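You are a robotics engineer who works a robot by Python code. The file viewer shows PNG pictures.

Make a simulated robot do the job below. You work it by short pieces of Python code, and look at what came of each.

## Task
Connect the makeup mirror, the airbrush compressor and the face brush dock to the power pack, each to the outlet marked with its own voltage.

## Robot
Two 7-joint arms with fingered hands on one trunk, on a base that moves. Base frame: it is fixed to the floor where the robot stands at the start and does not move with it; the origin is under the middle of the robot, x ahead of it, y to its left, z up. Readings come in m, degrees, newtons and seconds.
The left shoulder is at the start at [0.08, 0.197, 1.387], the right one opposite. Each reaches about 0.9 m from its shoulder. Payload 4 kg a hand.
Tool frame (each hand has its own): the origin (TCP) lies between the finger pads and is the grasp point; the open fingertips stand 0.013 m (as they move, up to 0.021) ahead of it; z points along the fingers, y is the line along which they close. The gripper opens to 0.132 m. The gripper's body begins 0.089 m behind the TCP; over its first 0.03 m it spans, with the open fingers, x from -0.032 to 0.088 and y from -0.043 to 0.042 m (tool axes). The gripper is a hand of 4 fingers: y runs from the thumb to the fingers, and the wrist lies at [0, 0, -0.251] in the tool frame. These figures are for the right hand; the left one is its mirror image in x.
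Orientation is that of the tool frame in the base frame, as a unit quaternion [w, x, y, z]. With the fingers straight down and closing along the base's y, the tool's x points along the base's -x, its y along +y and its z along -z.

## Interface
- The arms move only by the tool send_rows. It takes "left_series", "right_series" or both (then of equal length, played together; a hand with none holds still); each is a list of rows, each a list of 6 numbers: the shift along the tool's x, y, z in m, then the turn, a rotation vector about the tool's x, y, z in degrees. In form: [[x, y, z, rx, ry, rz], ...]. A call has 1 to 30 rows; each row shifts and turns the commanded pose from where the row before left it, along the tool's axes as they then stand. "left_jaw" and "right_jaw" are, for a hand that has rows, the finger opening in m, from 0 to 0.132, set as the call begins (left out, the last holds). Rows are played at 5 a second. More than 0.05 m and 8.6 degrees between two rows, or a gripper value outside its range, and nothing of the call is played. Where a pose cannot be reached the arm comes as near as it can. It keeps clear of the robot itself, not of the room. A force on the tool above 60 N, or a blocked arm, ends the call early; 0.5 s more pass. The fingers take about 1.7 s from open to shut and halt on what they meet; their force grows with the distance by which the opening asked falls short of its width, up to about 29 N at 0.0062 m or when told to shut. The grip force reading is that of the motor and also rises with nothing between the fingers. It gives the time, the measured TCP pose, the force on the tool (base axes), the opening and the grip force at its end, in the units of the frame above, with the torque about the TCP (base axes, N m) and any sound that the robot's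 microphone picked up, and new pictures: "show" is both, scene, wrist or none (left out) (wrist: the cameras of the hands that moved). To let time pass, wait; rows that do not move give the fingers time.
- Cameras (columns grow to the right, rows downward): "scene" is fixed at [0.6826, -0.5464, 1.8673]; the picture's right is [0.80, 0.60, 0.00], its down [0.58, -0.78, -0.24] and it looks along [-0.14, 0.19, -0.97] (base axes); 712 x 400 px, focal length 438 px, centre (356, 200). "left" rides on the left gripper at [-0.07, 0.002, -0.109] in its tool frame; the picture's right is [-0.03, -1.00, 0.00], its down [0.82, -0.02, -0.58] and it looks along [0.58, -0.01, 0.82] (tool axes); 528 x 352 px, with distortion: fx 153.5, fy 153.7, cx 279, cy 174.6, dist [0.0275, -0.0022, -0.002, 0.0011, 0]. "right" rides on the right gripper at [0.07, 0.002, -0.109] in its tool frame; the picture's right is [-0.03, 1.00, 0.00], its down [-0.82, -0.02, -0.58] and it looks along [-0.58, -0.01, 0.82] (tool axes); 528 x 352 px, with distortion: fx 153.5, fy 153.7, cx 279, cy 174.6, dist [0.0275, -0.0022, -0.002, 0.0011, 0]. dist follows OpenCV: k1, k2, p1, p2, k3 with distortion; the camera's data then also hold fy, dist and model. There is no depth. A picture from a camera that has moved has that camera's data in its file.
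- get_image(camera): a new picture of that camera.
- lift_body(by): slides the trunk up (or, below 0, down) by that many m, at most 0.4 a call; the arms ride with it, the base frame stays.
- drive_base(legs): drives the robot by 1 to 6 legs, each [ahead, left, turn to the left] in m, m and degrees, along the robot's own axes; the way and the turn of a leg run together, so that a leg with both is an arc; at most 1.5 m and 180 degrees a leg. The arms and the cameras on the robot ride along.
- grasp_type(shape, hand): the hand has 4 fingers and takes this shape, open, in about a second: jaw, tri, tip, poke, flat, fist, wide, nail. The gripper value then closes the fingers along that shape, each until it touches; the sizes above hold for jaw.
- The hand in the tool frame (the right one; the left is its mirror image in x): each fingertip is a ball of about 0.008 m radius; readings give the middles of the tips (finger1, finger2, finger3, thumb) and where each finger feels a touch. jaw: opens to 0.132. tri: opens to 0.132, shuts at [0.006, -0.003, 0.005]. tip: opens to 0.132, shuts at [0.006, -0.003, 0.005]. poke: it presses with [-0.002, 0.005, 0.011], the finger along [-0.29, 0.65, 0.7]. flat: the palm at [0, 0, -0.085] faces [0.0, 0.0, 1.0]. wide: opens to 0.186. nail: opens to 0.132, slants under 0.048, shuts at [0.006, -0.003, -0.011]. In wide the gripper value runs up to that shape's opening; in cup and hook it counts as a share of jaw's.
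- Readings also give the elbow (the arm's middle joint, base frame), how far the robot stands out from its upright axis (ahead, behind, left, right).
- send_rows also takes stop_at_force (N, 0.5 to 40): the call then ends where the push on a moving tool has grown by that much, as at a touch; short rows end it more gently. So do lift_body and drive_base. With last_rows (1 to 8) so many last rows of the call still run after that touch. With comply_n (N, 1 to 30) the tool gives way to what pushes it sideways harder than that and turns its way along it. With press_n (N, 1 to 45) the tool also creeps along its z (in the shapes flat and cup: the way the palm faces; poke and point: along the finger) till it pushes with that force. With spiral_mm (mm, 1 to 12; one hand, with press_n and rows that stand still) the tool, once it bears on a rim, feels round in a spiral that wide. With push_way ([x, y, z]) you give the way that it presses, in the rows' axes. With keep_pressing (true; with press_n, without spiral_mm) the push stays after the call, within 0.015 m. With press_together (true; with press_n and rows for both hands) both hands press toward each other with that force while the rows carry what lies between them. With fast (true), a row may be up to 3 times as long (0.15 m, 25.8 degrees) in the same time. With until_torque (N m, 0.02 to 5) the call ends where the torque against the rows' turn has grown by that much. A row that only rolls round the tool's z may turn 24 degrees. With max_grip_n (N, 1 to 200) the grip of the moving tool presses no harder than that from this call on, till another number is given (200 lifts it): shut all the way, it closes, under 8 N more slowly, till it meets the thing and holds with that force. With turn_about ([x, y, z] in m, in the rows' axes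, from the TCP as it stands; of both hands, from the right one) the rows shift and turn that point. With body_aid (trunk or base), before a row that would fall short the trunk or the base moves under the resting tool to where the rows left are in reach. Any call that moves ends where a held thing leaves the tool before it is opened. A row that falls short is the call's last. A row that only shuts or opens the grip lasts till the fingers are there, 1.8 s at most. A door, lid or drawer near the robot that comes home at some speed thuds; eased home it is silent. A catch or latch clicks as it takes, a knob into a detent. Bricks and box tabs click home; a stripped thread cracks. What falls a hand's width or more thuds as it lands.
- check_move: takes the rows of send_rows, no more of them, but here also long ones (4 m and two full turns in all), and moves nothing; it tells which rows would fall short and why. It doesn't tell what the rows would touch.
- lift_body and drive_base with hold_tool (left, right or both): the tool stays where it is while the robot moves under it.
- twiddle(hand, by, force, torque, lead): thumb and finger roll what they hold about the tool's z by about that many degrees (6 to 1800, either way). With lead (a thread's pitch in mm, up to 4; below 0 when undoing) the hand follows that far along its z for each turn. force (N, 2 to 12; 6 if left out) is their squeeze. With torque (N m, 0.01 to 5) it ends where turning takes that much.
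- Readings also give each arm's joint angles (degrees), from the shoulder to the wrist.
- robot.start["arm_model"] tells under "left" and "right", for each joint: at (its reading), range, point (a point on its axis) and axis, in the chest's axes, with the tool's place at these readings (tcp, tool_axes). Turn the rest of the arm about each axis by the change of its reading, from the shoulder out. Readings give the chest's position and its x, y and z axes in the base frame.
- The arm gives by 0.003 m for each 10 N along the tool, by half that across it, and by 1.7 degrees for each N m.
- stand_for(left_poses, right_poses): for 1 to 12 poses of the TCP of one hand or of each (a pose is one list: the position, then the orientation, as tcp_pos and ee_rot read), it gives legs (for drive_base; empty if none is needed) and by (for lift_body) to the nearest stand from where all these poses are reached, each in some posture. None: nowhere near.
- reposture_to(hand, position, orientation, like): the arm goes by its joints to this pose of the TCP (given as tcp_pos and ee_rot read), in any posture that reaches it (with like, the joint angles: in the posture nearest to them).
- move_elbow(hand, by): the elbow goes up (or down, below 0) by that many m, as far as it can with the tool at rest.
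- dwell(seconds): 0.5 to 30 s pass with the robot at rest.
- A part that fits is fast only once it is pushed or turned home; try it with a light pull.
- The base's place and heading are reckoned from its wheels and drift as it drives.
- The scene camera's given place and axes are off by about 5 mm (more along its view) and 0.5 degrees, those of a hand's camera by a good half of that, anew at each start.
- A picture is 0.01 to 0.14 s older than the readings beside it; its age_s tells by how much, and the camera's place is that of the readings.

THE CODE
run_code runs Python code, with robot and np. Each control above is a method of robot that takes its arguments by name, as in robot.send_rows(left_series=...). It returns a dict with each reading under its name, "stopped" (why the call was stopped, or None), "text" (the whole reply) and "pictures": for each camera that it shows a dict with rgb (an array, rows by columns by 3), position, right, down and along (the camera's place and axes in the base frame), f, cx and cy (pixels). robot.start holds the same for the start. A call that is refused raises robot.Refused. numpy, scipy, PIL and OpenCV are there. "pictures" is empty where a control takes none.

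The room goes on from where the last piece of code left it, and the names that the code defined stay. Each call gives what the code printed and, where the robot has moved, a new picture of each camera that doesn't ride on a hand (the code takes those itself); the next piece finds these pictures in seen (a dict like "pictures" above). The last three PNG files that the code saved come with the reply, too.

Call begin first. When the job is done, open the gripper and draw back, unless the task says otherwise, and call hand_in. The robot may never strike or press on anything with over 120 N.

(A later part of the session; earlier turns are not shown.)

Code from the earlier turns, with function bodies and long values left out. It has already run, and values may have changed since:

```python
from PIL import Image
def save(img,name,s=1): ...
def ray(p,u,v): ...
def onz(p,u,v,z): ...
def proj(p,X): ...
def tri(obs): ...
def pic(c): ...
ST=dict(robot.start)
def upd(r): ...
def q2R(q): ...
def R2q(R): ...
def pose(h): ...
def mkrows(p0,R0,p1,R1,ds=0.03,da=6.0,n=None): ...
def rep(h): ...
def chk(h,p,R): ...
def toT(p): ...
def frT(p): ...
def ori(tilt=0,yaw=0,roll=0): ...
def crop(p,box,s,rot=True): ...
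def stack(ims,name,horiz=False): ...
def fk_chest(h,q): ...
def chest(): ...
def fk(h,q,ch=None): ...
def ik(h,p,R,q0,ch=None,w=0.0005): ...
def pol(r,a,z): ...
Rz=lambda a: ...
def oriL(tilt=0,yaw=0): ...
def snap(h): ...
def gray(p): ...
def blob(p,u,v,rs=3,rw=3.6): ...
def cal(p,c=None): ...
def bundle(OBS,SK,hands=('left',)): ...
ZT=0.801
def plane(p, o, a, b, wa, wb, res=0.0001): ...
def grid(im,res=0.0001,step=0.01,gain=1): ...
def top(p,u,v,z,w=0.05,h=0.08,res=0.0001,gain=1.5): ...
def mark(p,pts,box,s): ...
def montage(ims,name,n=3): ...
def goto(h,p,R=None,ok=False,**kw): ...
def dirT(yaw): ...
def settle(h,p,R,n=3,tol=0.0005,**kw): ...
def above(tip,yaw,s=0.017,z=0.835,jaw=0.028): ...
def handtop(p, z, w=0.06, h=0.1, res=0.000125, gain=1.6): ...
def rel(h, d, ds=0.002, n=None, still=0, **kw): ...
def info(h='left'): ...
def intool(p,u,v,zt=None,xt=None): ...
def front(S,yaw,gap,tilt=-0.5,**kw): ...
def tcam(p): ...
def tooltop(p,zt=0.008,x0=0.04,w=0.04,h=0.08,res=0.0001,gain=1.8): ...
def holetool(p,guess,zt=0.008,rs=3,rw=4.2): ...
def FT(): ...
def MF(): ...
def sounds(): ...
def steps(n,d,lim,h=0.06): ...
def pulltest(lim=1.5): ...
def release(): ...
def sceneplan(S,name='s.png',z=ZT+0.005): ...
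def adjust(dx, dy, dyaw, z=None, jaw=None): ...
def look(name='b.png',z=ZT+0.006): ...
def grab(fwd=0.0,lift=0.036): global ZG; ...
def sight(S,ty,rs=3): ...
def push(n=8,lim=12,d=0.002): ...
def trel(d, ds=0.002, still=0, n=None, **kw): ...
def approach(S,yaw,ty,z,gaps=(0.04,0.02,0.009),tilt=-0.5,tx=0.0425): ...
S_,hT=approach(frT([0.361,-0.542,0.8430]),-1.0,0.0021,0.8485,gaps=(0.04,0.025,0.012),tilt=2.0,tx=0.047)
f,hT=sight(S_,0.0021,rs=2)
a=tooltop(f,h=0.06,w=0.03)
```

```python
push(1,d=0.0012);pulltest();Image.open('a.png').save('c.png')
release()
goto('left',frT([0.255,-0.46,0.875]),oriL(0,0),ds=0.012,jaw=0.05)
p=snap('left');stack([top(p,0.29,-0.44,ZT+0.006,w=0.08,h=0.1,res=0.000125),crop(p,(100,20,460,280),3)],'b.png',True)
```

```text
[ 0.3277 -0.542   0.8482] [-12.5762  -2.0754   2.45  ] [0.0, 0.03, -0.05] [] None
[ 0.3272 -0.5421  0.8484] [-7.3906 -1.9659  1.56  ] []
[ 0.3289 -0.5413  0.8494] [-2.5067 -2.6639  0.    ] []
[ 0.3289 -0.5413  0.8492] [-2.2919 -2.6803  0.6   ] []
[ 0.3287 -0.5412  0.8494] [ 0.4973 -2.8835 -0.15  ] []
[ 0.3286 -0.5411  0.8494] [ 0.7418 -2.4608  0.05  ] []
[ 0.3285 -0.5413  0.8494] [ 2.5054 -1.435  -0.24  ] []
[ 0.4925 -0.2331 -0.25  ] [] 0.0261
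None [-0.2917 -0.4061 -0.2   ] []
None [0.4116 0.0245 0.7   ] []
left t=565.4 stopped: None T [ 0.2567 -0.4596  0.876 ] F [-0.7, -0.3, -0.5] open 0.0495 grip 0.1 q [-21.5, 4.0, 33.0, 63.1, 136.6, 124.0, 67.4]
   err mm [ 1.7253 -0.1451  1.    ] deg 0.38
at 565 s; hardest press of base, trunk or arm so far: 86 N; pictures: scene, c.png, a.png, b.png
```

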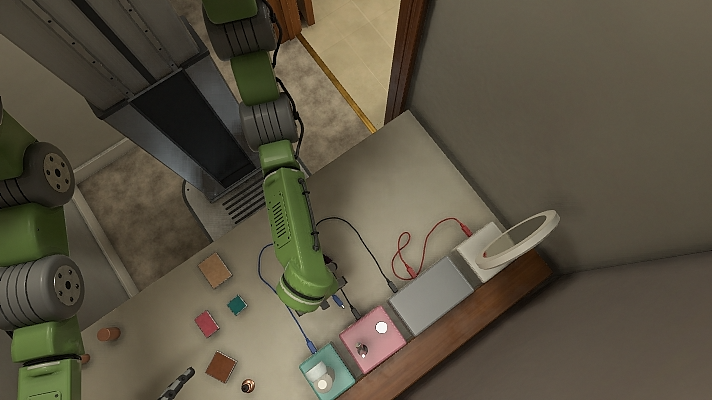

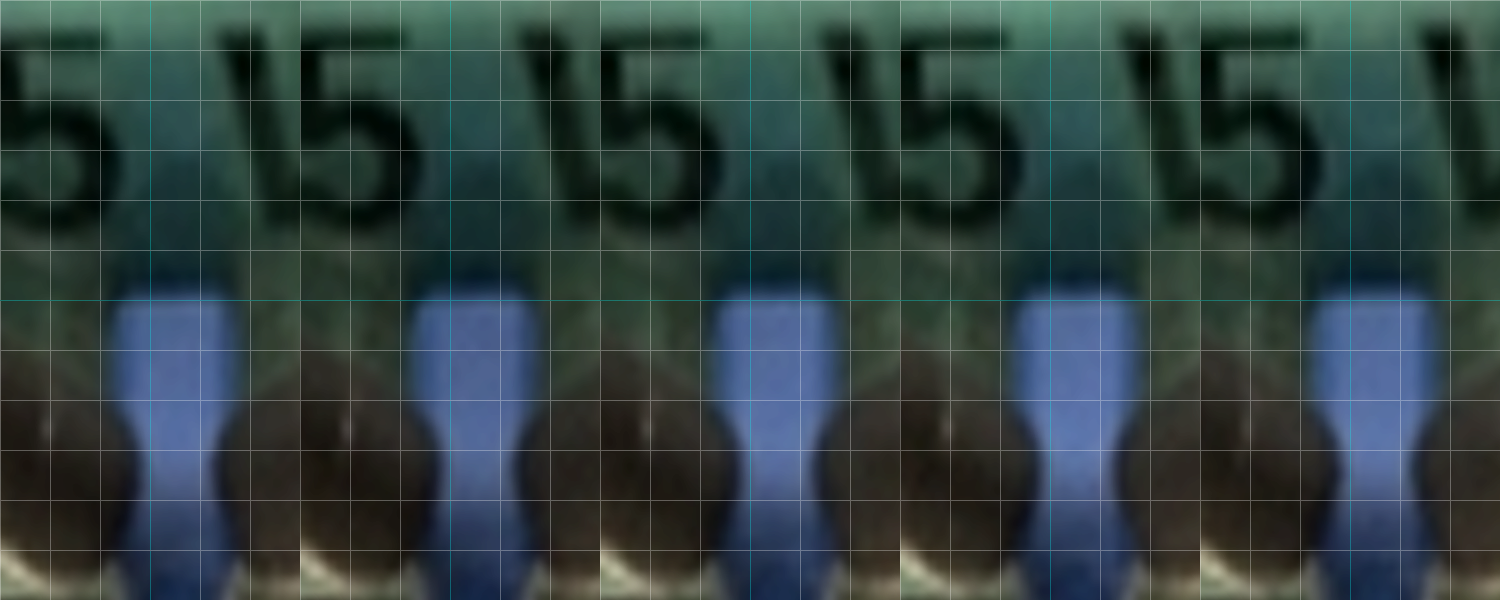

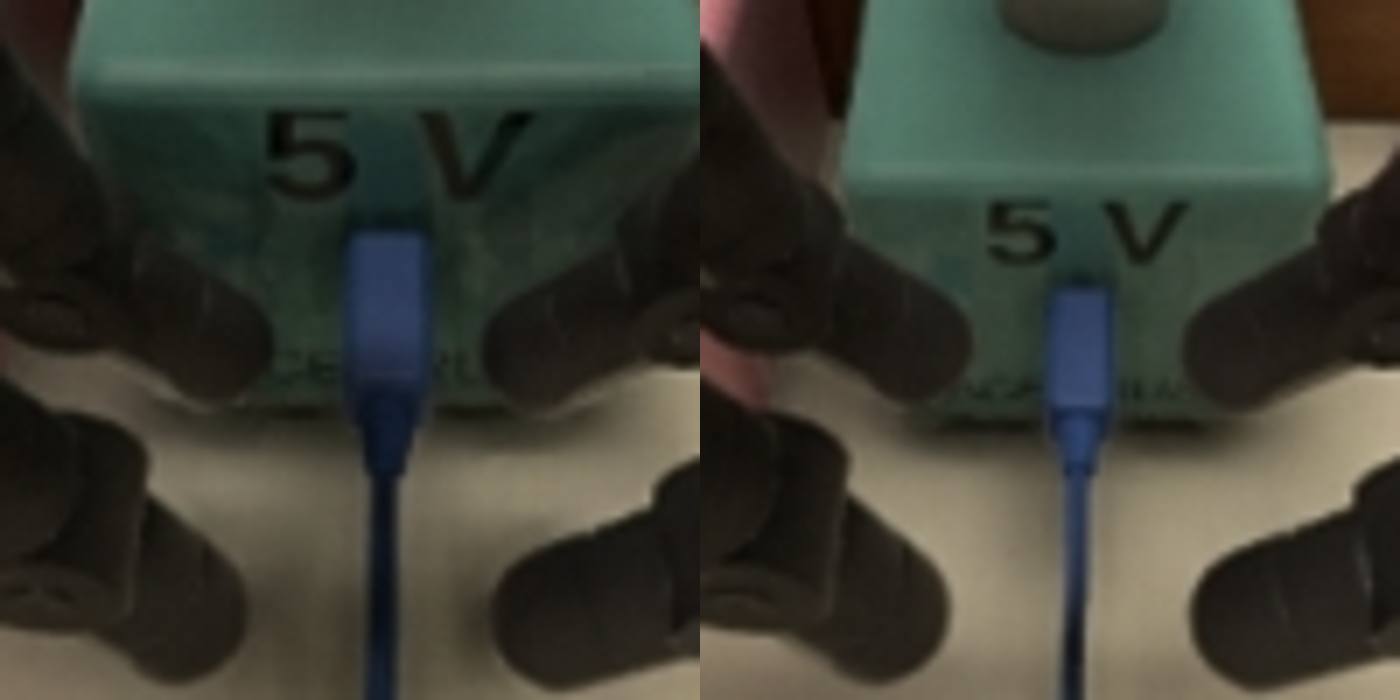

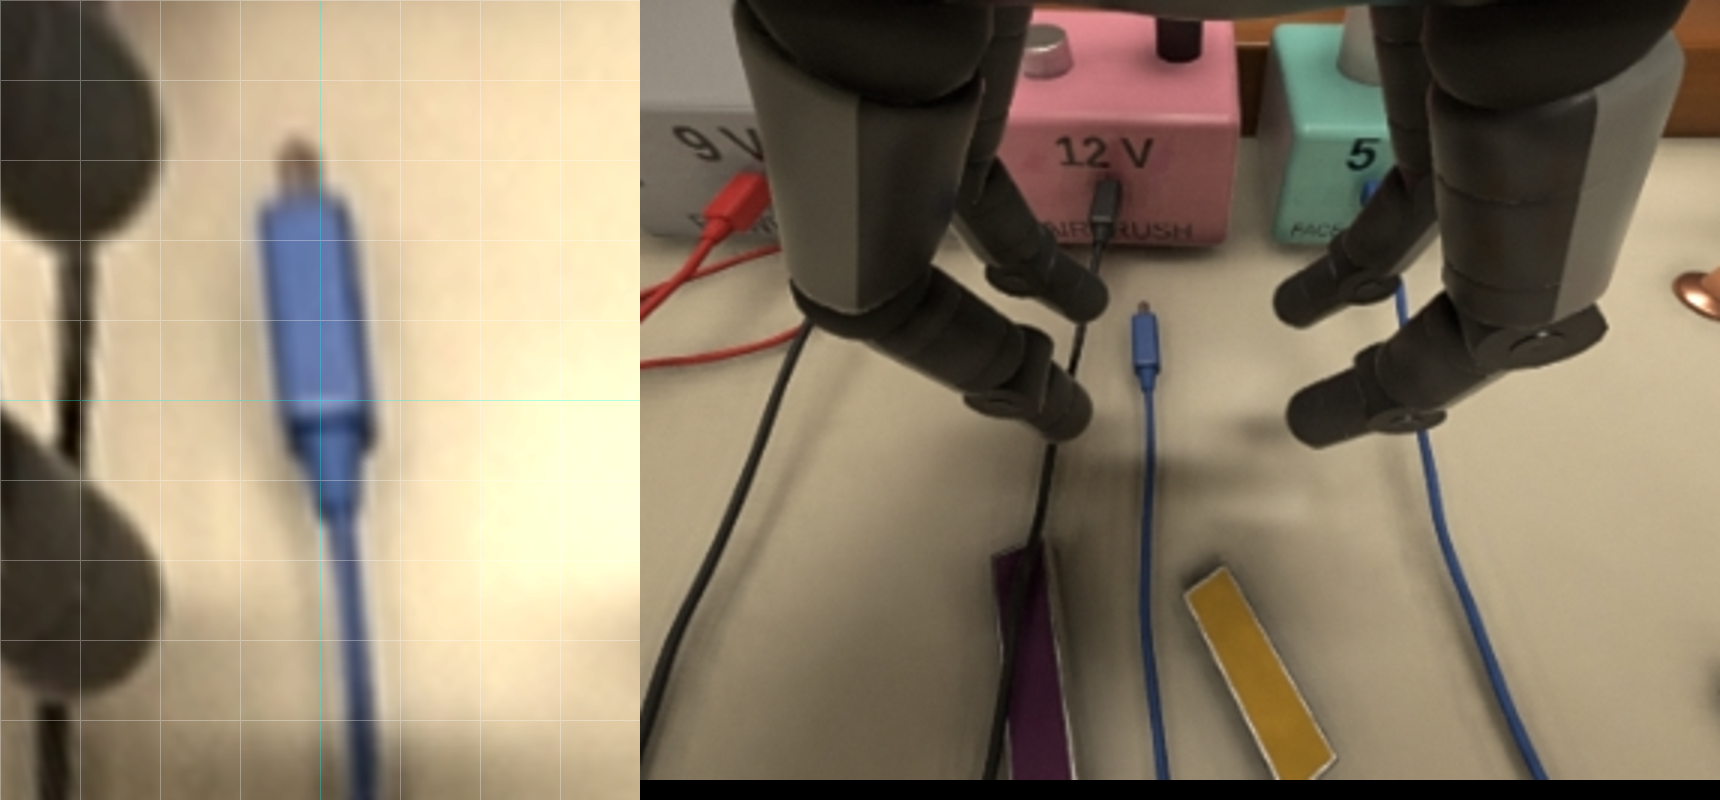

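```python
c_=np.array([0.3205,-0.4371,0])-dirT(6.5)*0.044
goto('left',frT([c_[0],c_[1]-0.008,0.865]),oriL(-0.5,6.5),ds=0.006,jaw=0.019)
goto('left',frT([c_[0],c_[1]-0.008,0.831]),oriL(-0.5,6.5),ds=0.003,stop_at_force=3)
look('a.png')
goto('left',frT([c_[0],c_[1],0.829]),oriL(-0.5,6.5),ds=0.002)
look()
```

```text
left t=566.9 stopped: None T [ 0.2772 -0.4496  0.8648] F [0.4, 0.2, 0.0] open 0.0189 grip 0.0 q [-19.3, 9.5, 28.8, 59.0, 138.8, 120.8, 74.1]
   err mm [ 0.5708  0.3217 -0.2   ] deg 0.19
left t=569.8 stopped: None T [ 0.2758 -0.4508  0.8312] F [-0.1, -0.4, -0.4] open 0.0188 grip 0.0 q [-19.3, 11.6, 23.5, 56.8, 143.1, 112.9, 78.4]
   err mm [-1.1292 -0.3783  0.2   ] deg 0.19
left t=571.1 stopped: None T [ 0.2767 -0.4413  0.8302] F [-0.3, -0.2, -0.5] open 0.019 grip 0.1 q [-18.4, 11.0, 23.5, 57.3, 143.6, 112.2, 77.2]
   err mm [0.1726 0.7896 1.2   ] deg 0.48
at 571 s; hardest press of base, trunk or arm so far: 86 N; pictures: scene, a.png, b.png
```

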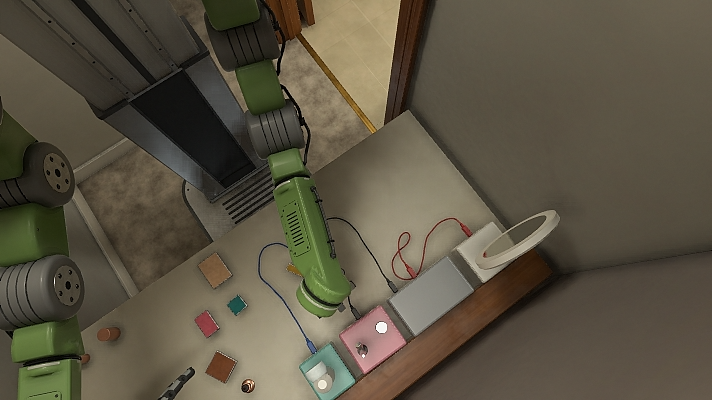

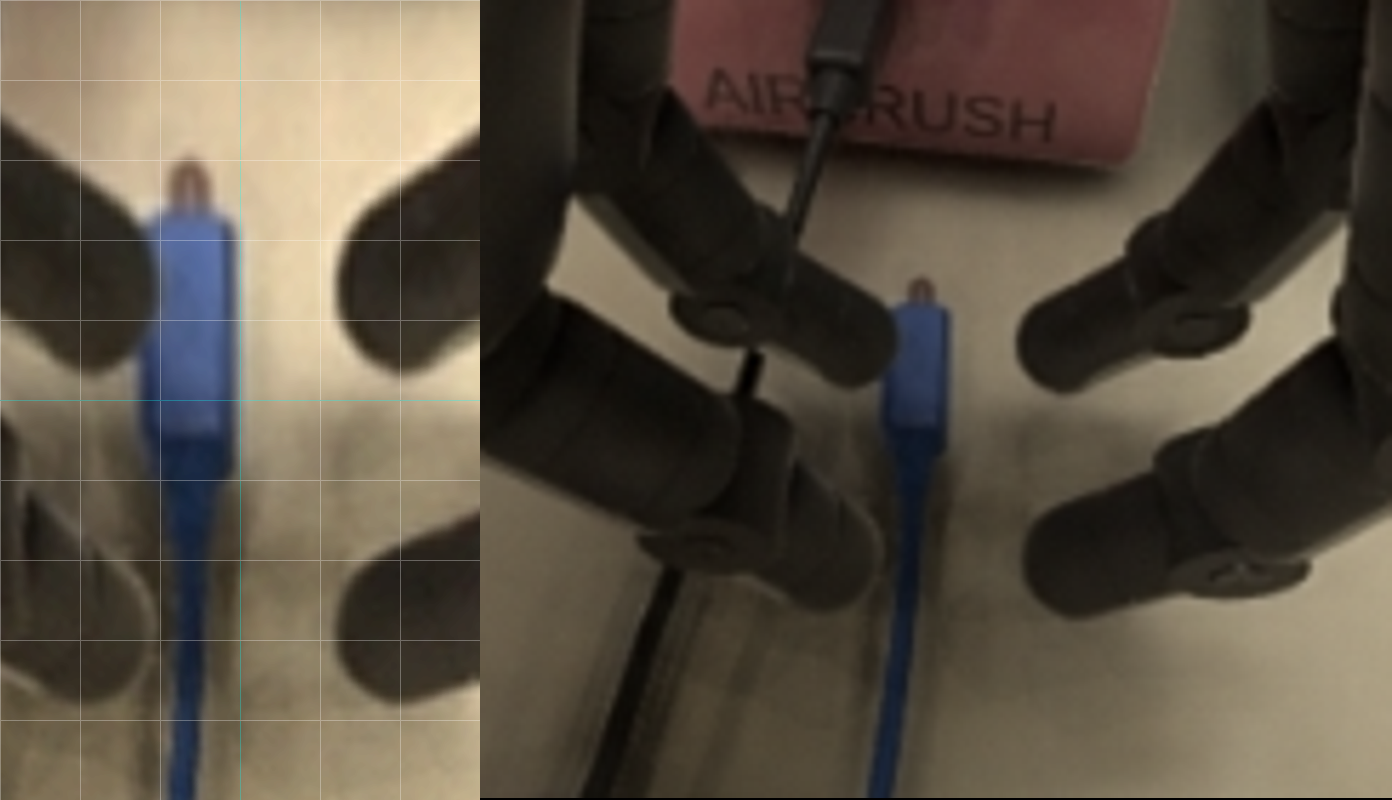

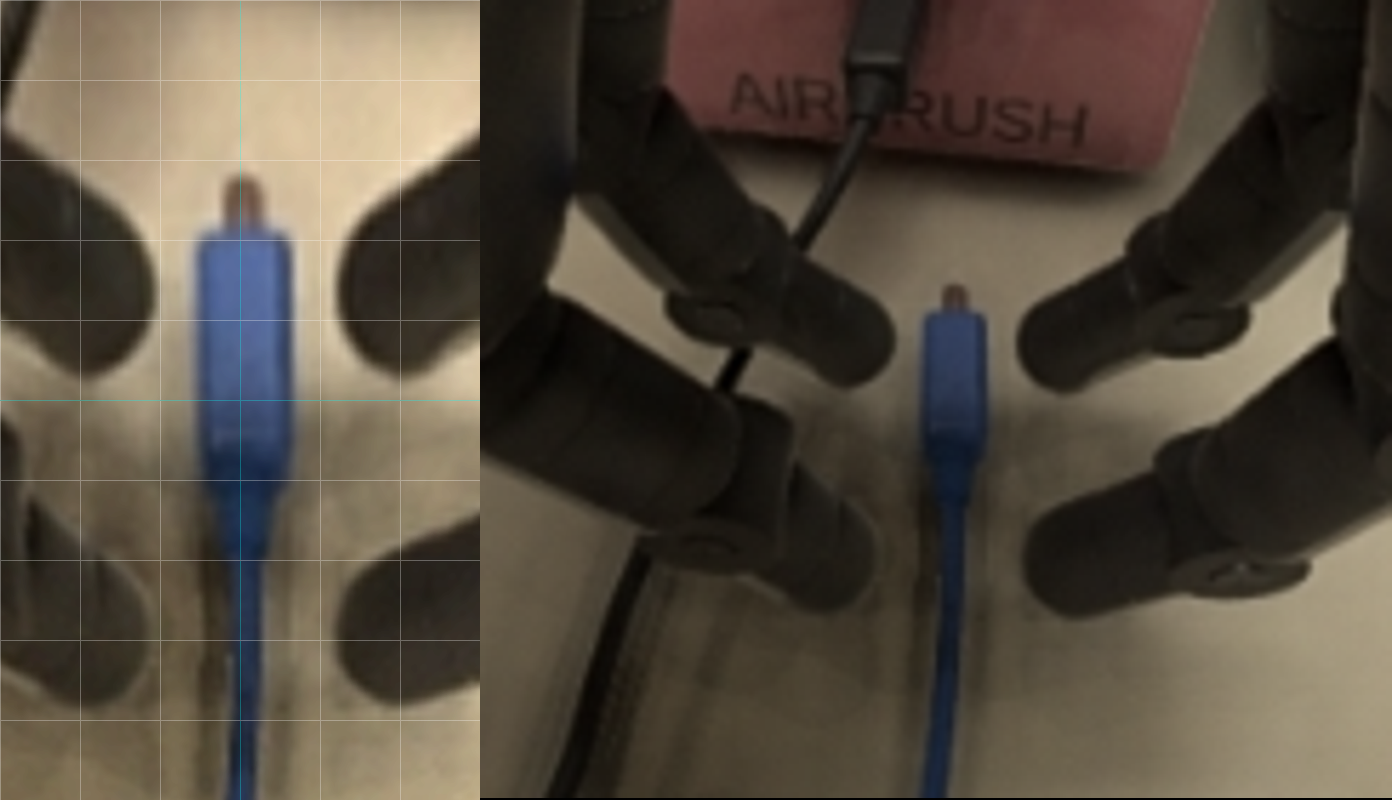

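```python
grab(0.002,lift=0.04);sceneplan(pic('scene'))
```

```text
left t=575.2 stopped: stopped in row 12 (left hand): the force on the tool changed by as much as was asked; the commanded pose now lies on the row's line, as far along as the tool got T [ 0.2794 -0.44    0.8149] F [-0.5, 0.4, 0.3] open 0.0193 grip 0.1 q [-18.2, 12.5, 21.2, 55.7, 145.4, 108.7, 78.9]
   tips [[-0.0184, 0.0167, 0.0057], [0.0175, 0.0172, 0.0045], [0.0181, -0.0183, 0.0049], [-0.0186, -0.0181, 0.0047]] M [-0.01, 0.01, -0.02]
left t=578.7 stopped: None T [ 0.2792 -0.44    0.8152] F [-0.7, 0.0, 1.2] open 0.0002 grip 29.5 q [-18.2, 12.5, 21.2, 55.6, 145.4, 108.7, 78.8]
   tips [[-0.0186, 0.004, 0.0066], [0.0186, 0.0103, 0.0046], [0.017, -0.0107, 0.0045], [-0.0193, -0.0004, 0.0043]] M [0.0, 0.04, 0.03]
   left_touch: [-, [0.0182, 0.006, 0.0044], [0.0177, -0.0066, 0.0041], -]
[-0.4173 -0.1731  1.49  ]
left t=582.2 stopped: None T [ 0.2802 -0.4418  0.8535] F [0.2, -0.5, -0.3] open 0.0002 grip 28.6 q [-18.3, 9.8, 26.9, 59.0, 140.6, 117.9, 74.1]
   tips [[-0.0177, 0.0055, 0.0068], [0.0186, 0.0103, 0.0046], [0.017, -0.0107, 0.0045], [-0.0193, -0.0004, 0.0043]] M [-0.01, -0.01, 0.0]
   left_touch: [-, [0.0178, 0.0055, 0.004], [0.018, -0.0071, 0.0041], -]
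at 584 s; hardest press of base, trunk or arm so far: 86 N; pictures: scene, a.png, s.png
```

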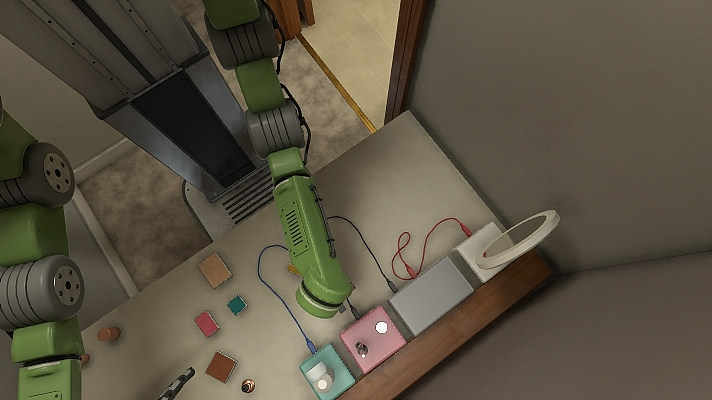

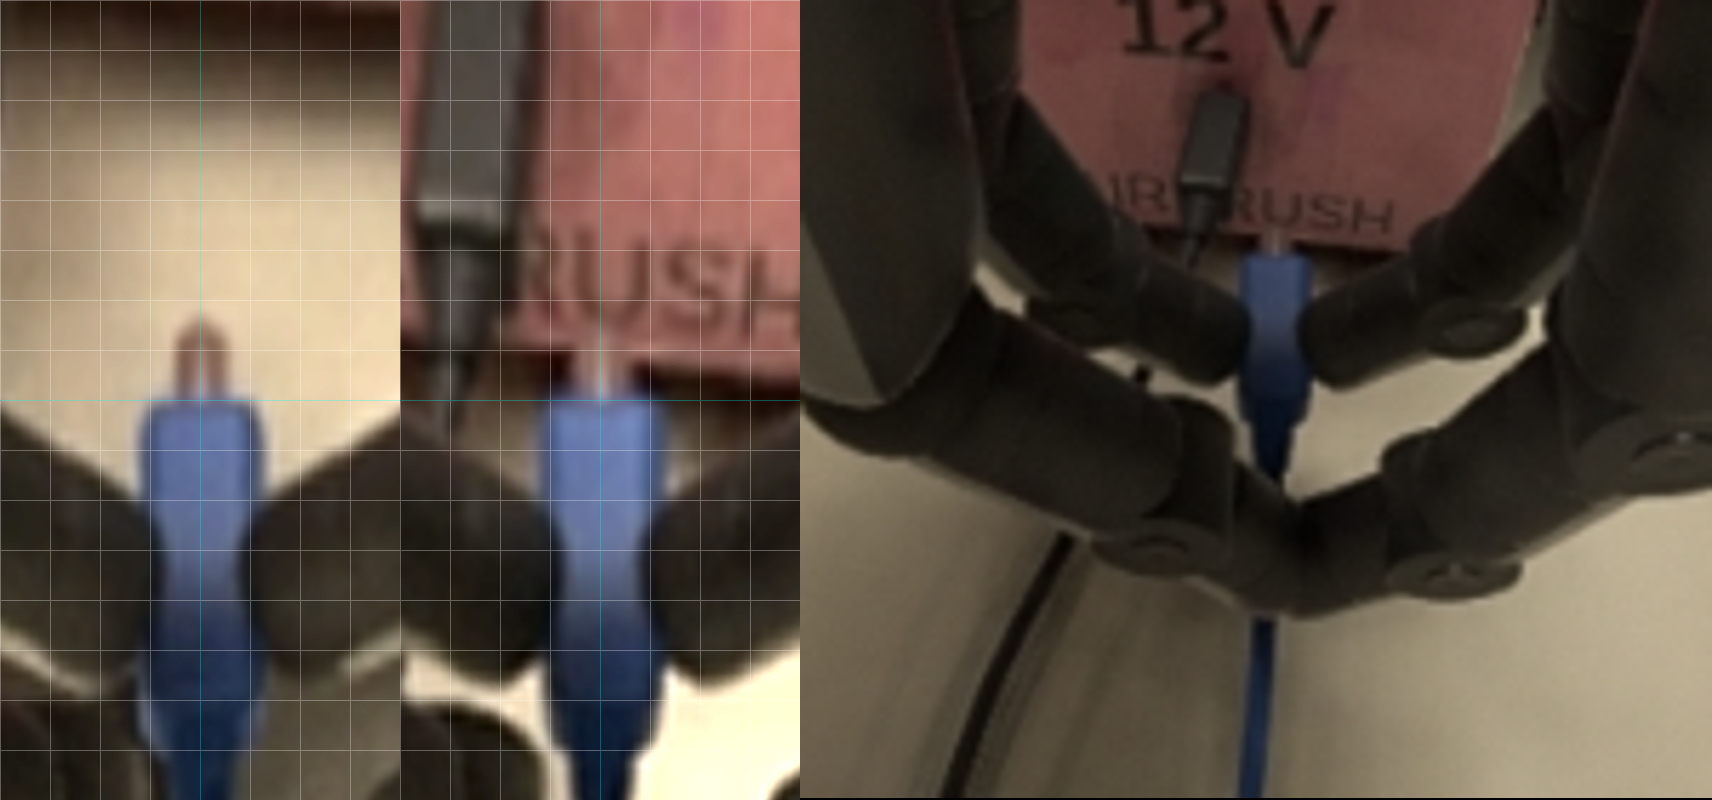

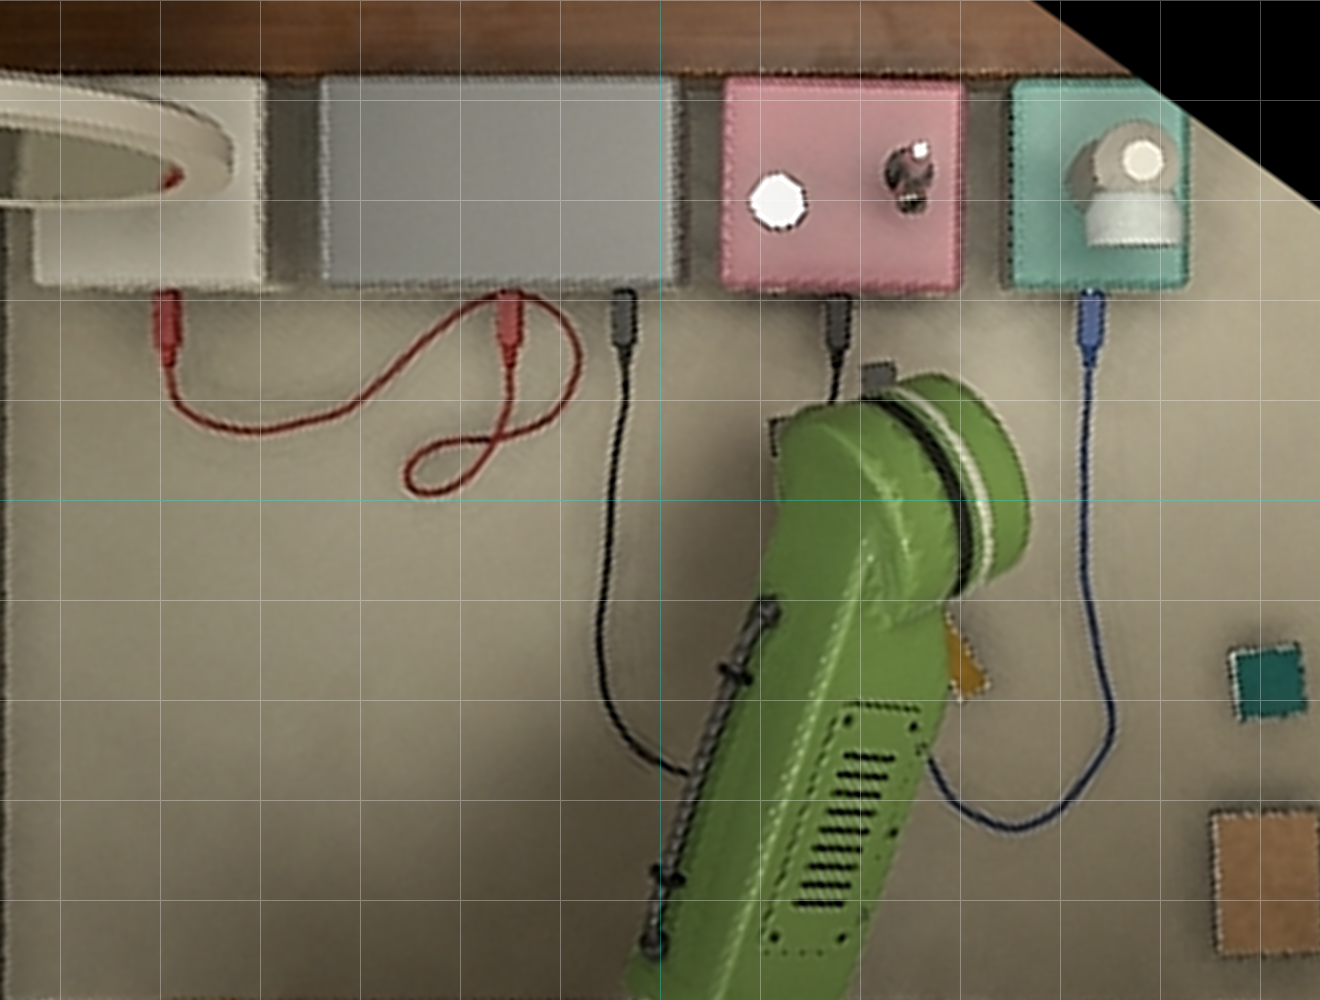

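```python
way=[((0.24,-0.45,0.90),5),((0.19,-0.47,0.98),15),((0.17,-0.51,1.07),30),((0.21,-0.54,1.17),40),((0.23,-0.52,1.22),45)]
def chkway(h,way):
    p0,R0_=pose(h);rows=[]
    for P,t in way:
        rows+=mkrows(p0,R0_,frT(P),oriL(t,0),0.05,8);p0,R0_=frT(P),oriL(t,0)
    return robot.check_move(**{h+'_series':rows})['text']
print(chkway('left',way+[((0.24,-0.36,1.20),45),((0.25,-0.22,1.10),35),((0.25,-0.21,0.98),15)]))
q=ST['left_joint angles']
for P,t in way+[((0.24,-0.36,1.20),45),((0.25,-0.22,1.10),35),((0.25,-0.21,0.98),15)]:
    q,e,a,pts=ik('left',frT(P),oriL(t,0),q);print(P,q.round(0),'%.4f %.2f'%(e,a),toT(pts[2]).round(2),toT(pts[3]).round(2))
```

```text
every row is in reach
left fingertips at the last pose, as now bent (base frame): [[0.647, -0.327, 0.97], [0.678, -0.342, 0.981], [0.684, -0.322, 0.981], [0.647, -0.32, 0.972]]
(0.24, -0.45, 0.9) [-23.  -6.  39.  74. 132. 127.  67.] 0.0000 0.00 [-0.17 -0.29  1.22] [-0.06 -0.33  1.1 ]
(0.19, -0.47, 0.98) [-33. -22.  51.  91. 120. 136.  67.] 0.0000 0.00 [-0.21 -0.26  1.23] [-0.12 -0.32  1.1 ]
(0.17, -0.51, 1.07) [-48. -27.  59.  99. 104. 138.  73.] 0.0000 0.00 [-0.21 -0.24  1.24] [-0.13 -0.33  1.11]
(0.21, -0.54, 1.17) [-51. -19.  69.  90.  94. 140.  67.] 0.0000 0.00 [-0.19 -0.25  1.23] [-0.09 -0.37  1.15]
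(0.23, -0.52, 1.22) [-48. -18.  74.  90.  93. 139.  62.] 0.0000 0.00 [-0.19 -0.26  1.23] [-0.08 -0.37  1.16]
(0.24, -0.36, 1.2) [-18. -30.  67. 113. 117. 135.  48.] 0.0000 0.00 [-0.24 -0.27  1.24] [-0.11 -0.31  1.13]
(0.25, -0.22, 1.1) [ 15. -27.  57. 107. 143. 128.  33.] 0.0000 0.00 [-0.23 -0.31  1.24] [-0.12 -0.28  1.11]
(0.25, -0.21, 0.98) [ 13. -18.  51.  86. 135. 132.  29.] 0.0000 0.00 [-0.21 -0.31  1.23] [-0.09 -0.28  1.11]
at 587 s; hardest press of base, trunk or arm so far: 86 N; pictures: scene
```

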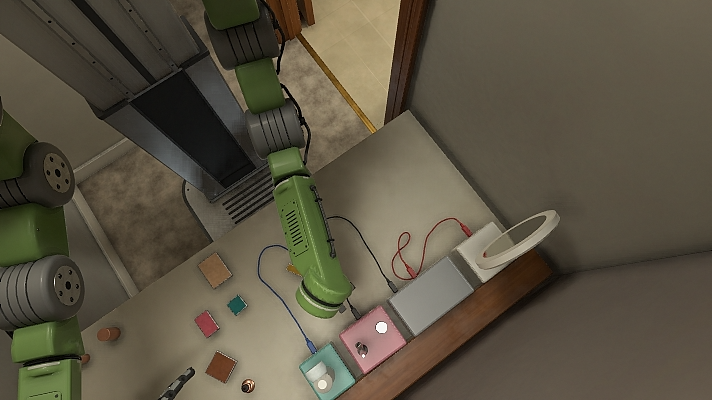

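```python
ims=[]
for P,t in way[:4]:
    goto('left',frT(P),oriL(t,0),ds=0.01,da=3)
    ims.append(crop(snap('right'),(150,60,420,280),2.6))
montage(ims,'a.png',2);sceneplan(pic('scene'))
```

```text
left t=591.5 stopped: None T [ 0.2377 -0.448   0.9008] F [-0.2, 0.7, 0.4] open 0.0002 grip 29.3 q [-21.9, -5.4, 38.3, 73.5, 133.0, 127.4, 65.7]
   err mm [-1.5622  2.6182  0.8   ] deg 0.37
left t=594.9 stopped: None T [ 0.1912 -0.4716  0.98  ] F [0.1, -0.7, -0.5] open 0.0002 grip 29.7 q [-31.4, -20.7, 49.4, 91.0, 121.4, 135.3, 66.8]
   err mm [ 0.6338 -1.8898  0.    ] deg 0.12
left t=598.3 stopped: None T [ 0.1701 -0.5109  1.0704] F [0.0, 0.2, -0.8] open 0.0002 grip 29.3 q [-46.2, -26.4, 56.8, 101.0, 105.7, 137.6, 72.0]
   err mm [-0.1953 -0.9247  0.4   ] deg 0.28
left t=602.0 stopped: None T [ 0.2099 -0.5388  1.1713] F [0.8, 0.2, 0.2] open 0.0002 grip 28.9 q [-49.1, -17.5, 66.8, 92.2, 94.8, 140.9, 65.2]
   err mm [0.2372 1.1864 1.3   ] deg 0.19
at 604 s; hardest press of base, trunk or arm so far: 86 N; pictures: scene, a.png, s.png
```

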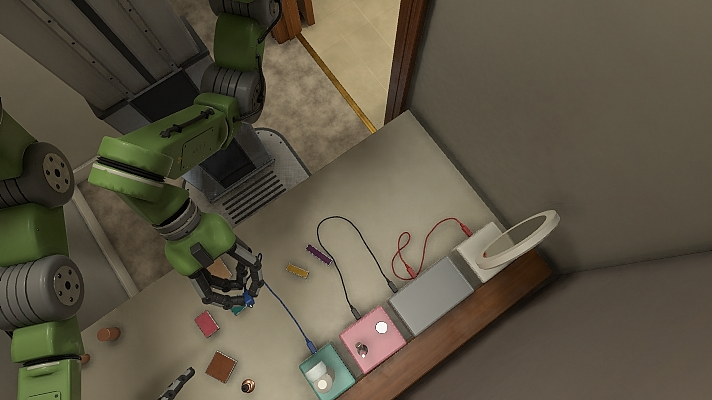

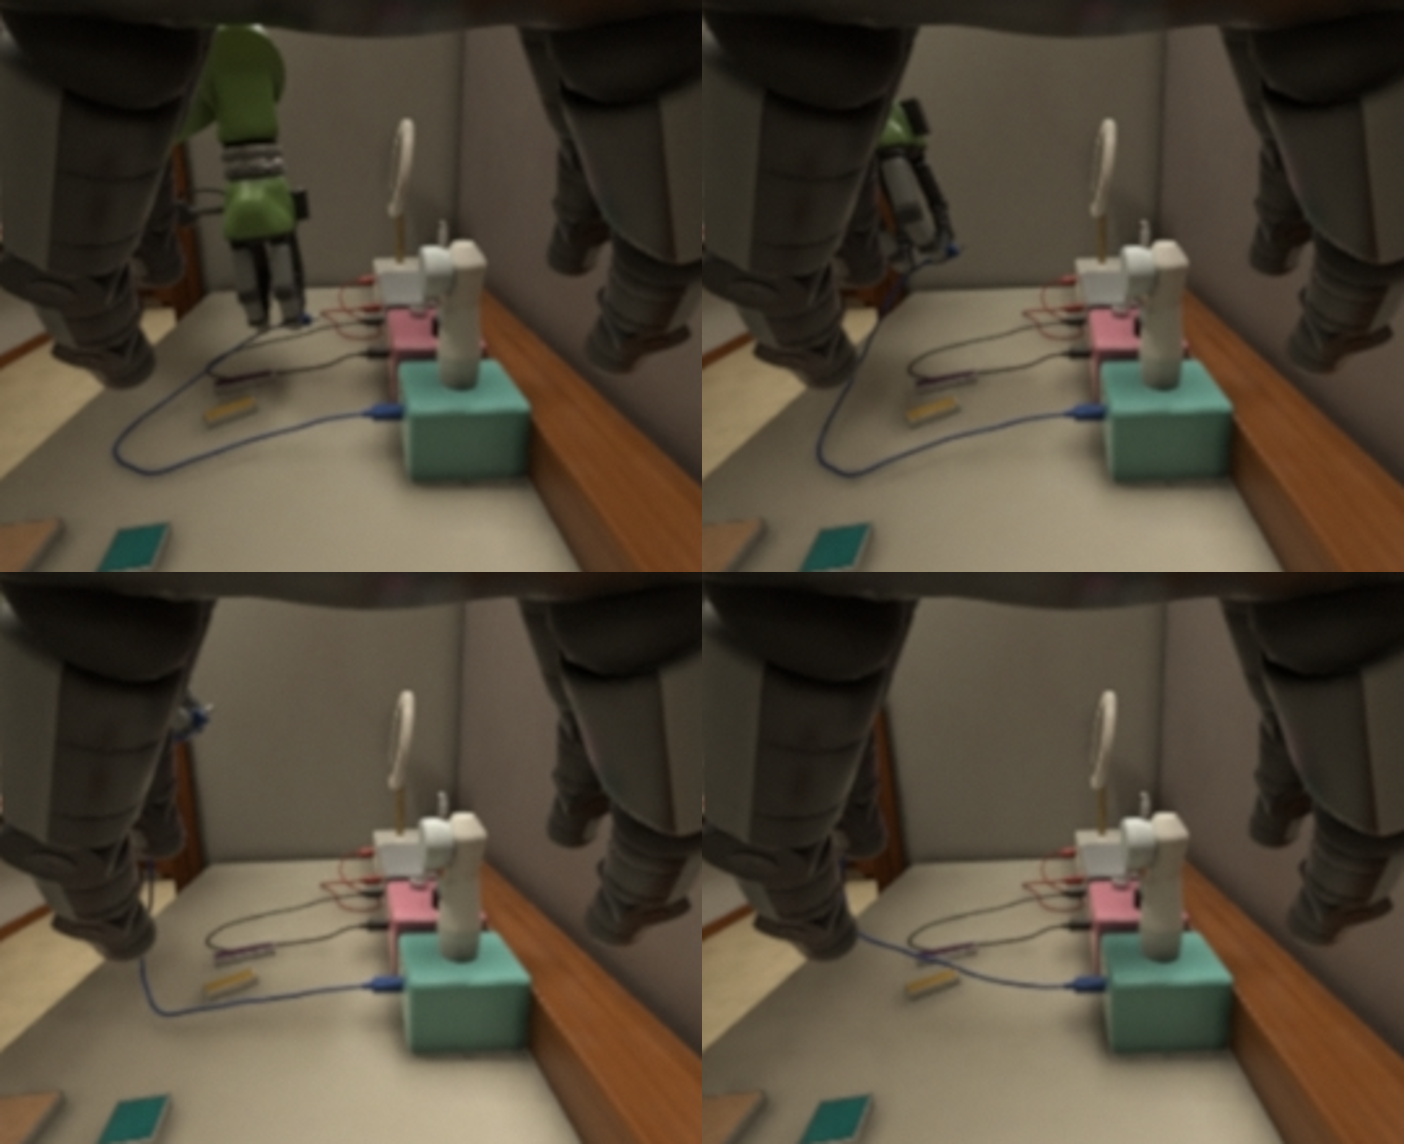

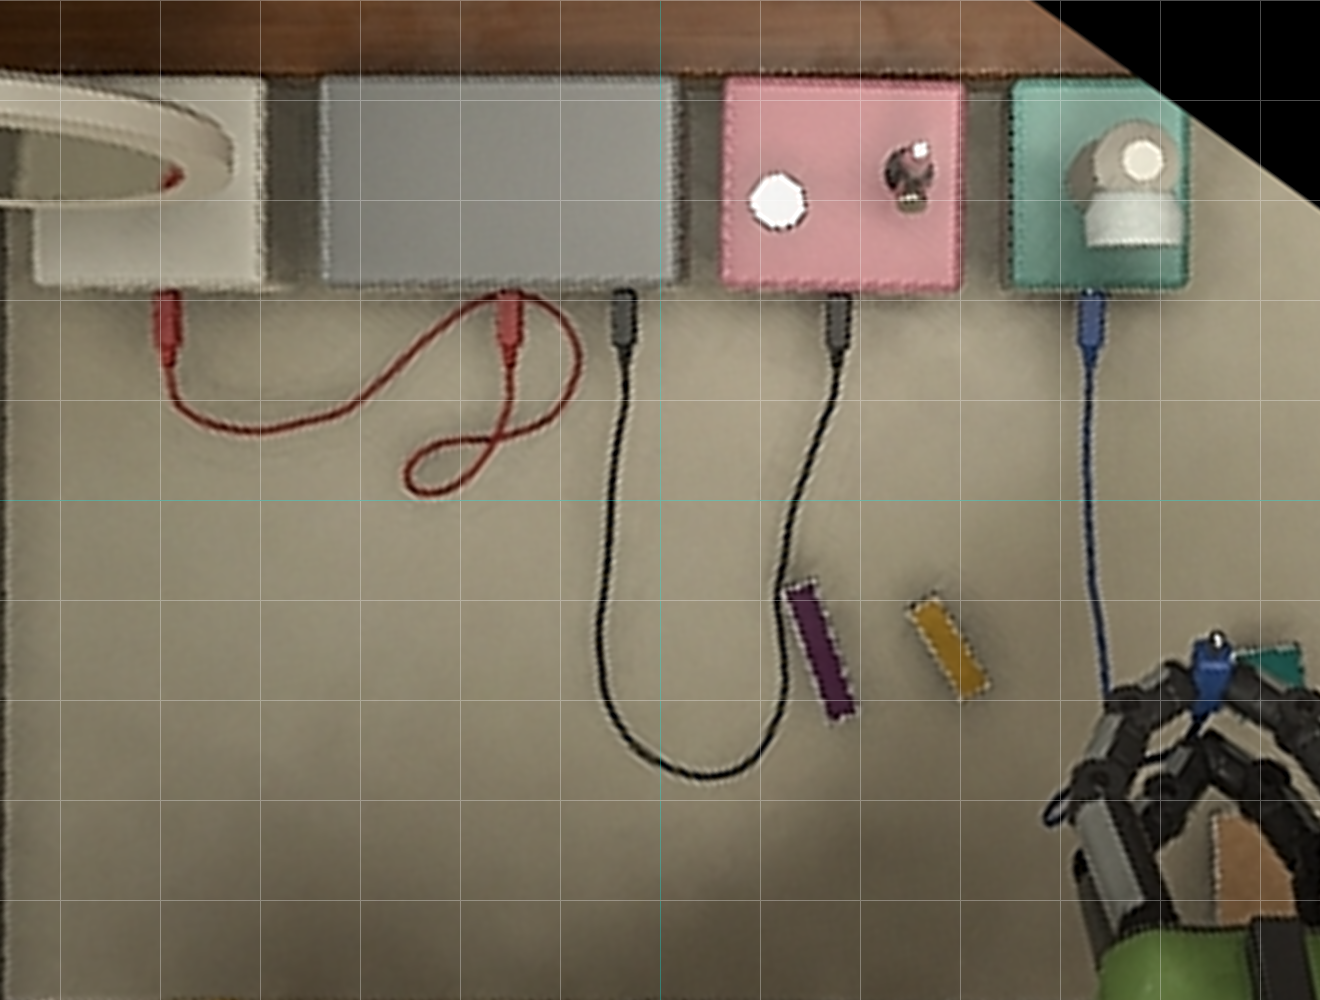

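```python
ims=[]
for P,t in [((0.24,-0.39,1.15),35),((0.255,-0.25,1.06),25),((0.26,-0.215,0.96),10),((0.26,-0.21,0.88),0)]:
    goto('left',frT(P),oriL(t,0),ds=0.01,da=3)
    ims.append(crop(snap('right'),(150,60,420,280),2.6))
montage(ims,'a.png',2);sceneplan(pic('scene'));info()
p=snap('left');stack([tooltop(p),crop(p,(100,0,460,280),2.85)],'b.png',True)
```

```text
left t=610.1 stopped: None T [ 0.24   -0.3905  1.1472] F [0.2, -0.3, -0.8] open 0.0002 grip 28.9 q [-20.0, -26.5, 65.5, 103.3, 115.1, 139.0, 49.1]
   err mm [-0.1482 -0.5225 -2.8   ] deg 0.11
left t=614.9 stopped: None T [ 0.2557 -0.2487  1.0627] F [-0.4, 0.4, -0.9] open 0.0002 grip 28.9 q [8.6, -22.2, 56.7, 96.1, 134.0, 134.4, 32.4]
   err mm [1.0743 1.0122 2.7   ] deg 0.38
left t=618.4 stopped: None T [ 0.26   -0.2134  0.9591] F [-0.5, -0.1, 0.4] open 0.0002 grip 28.8 q [12.1, -11.3, 47.6, 78.0, 134.2, 131.6, 30.0]
   err mm [ 0.5124  1.5206 -0.9   ] deg 0.14
left t=621.7 stopped: None T [ 0.2594 -0.2116  0.8803] F [-0.1, 0.4, -0.1] open 0.0002 grip 29.1 q [11.3, -0.9, 36.8, 64.9, 136.3, 125.4, 34.2]
   err mm [-1.0864 -1.3494  0.3   ] deg 0.30
left t=621.7 stopped: None T [ 0.2594 -0.2116  0.8803] F [-0.1, 0.4, -0.1] open 0.0002 grip 29.1 q [11.3, -0.9, 36.8, 64.9, 136.3, 125.4, 34.2]
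   tips [[-0.0177, 0.0055, 0.0068], [0.0186, 0.0103, 0.0046], [0.017, -0.0107, 0.0045], [-0.0196, -0.0005, 0.0028]] M [-0.01, -0.01, -0.02]
   left_touch: [-, [0.0179, 0.006, 0.0037], [0.0174, -0.0061, 0.0036], -]
at 625 s; hardest press of base, trunk or arm so far: 86 N; pictures: scene, a.png, s.png, b.png
```

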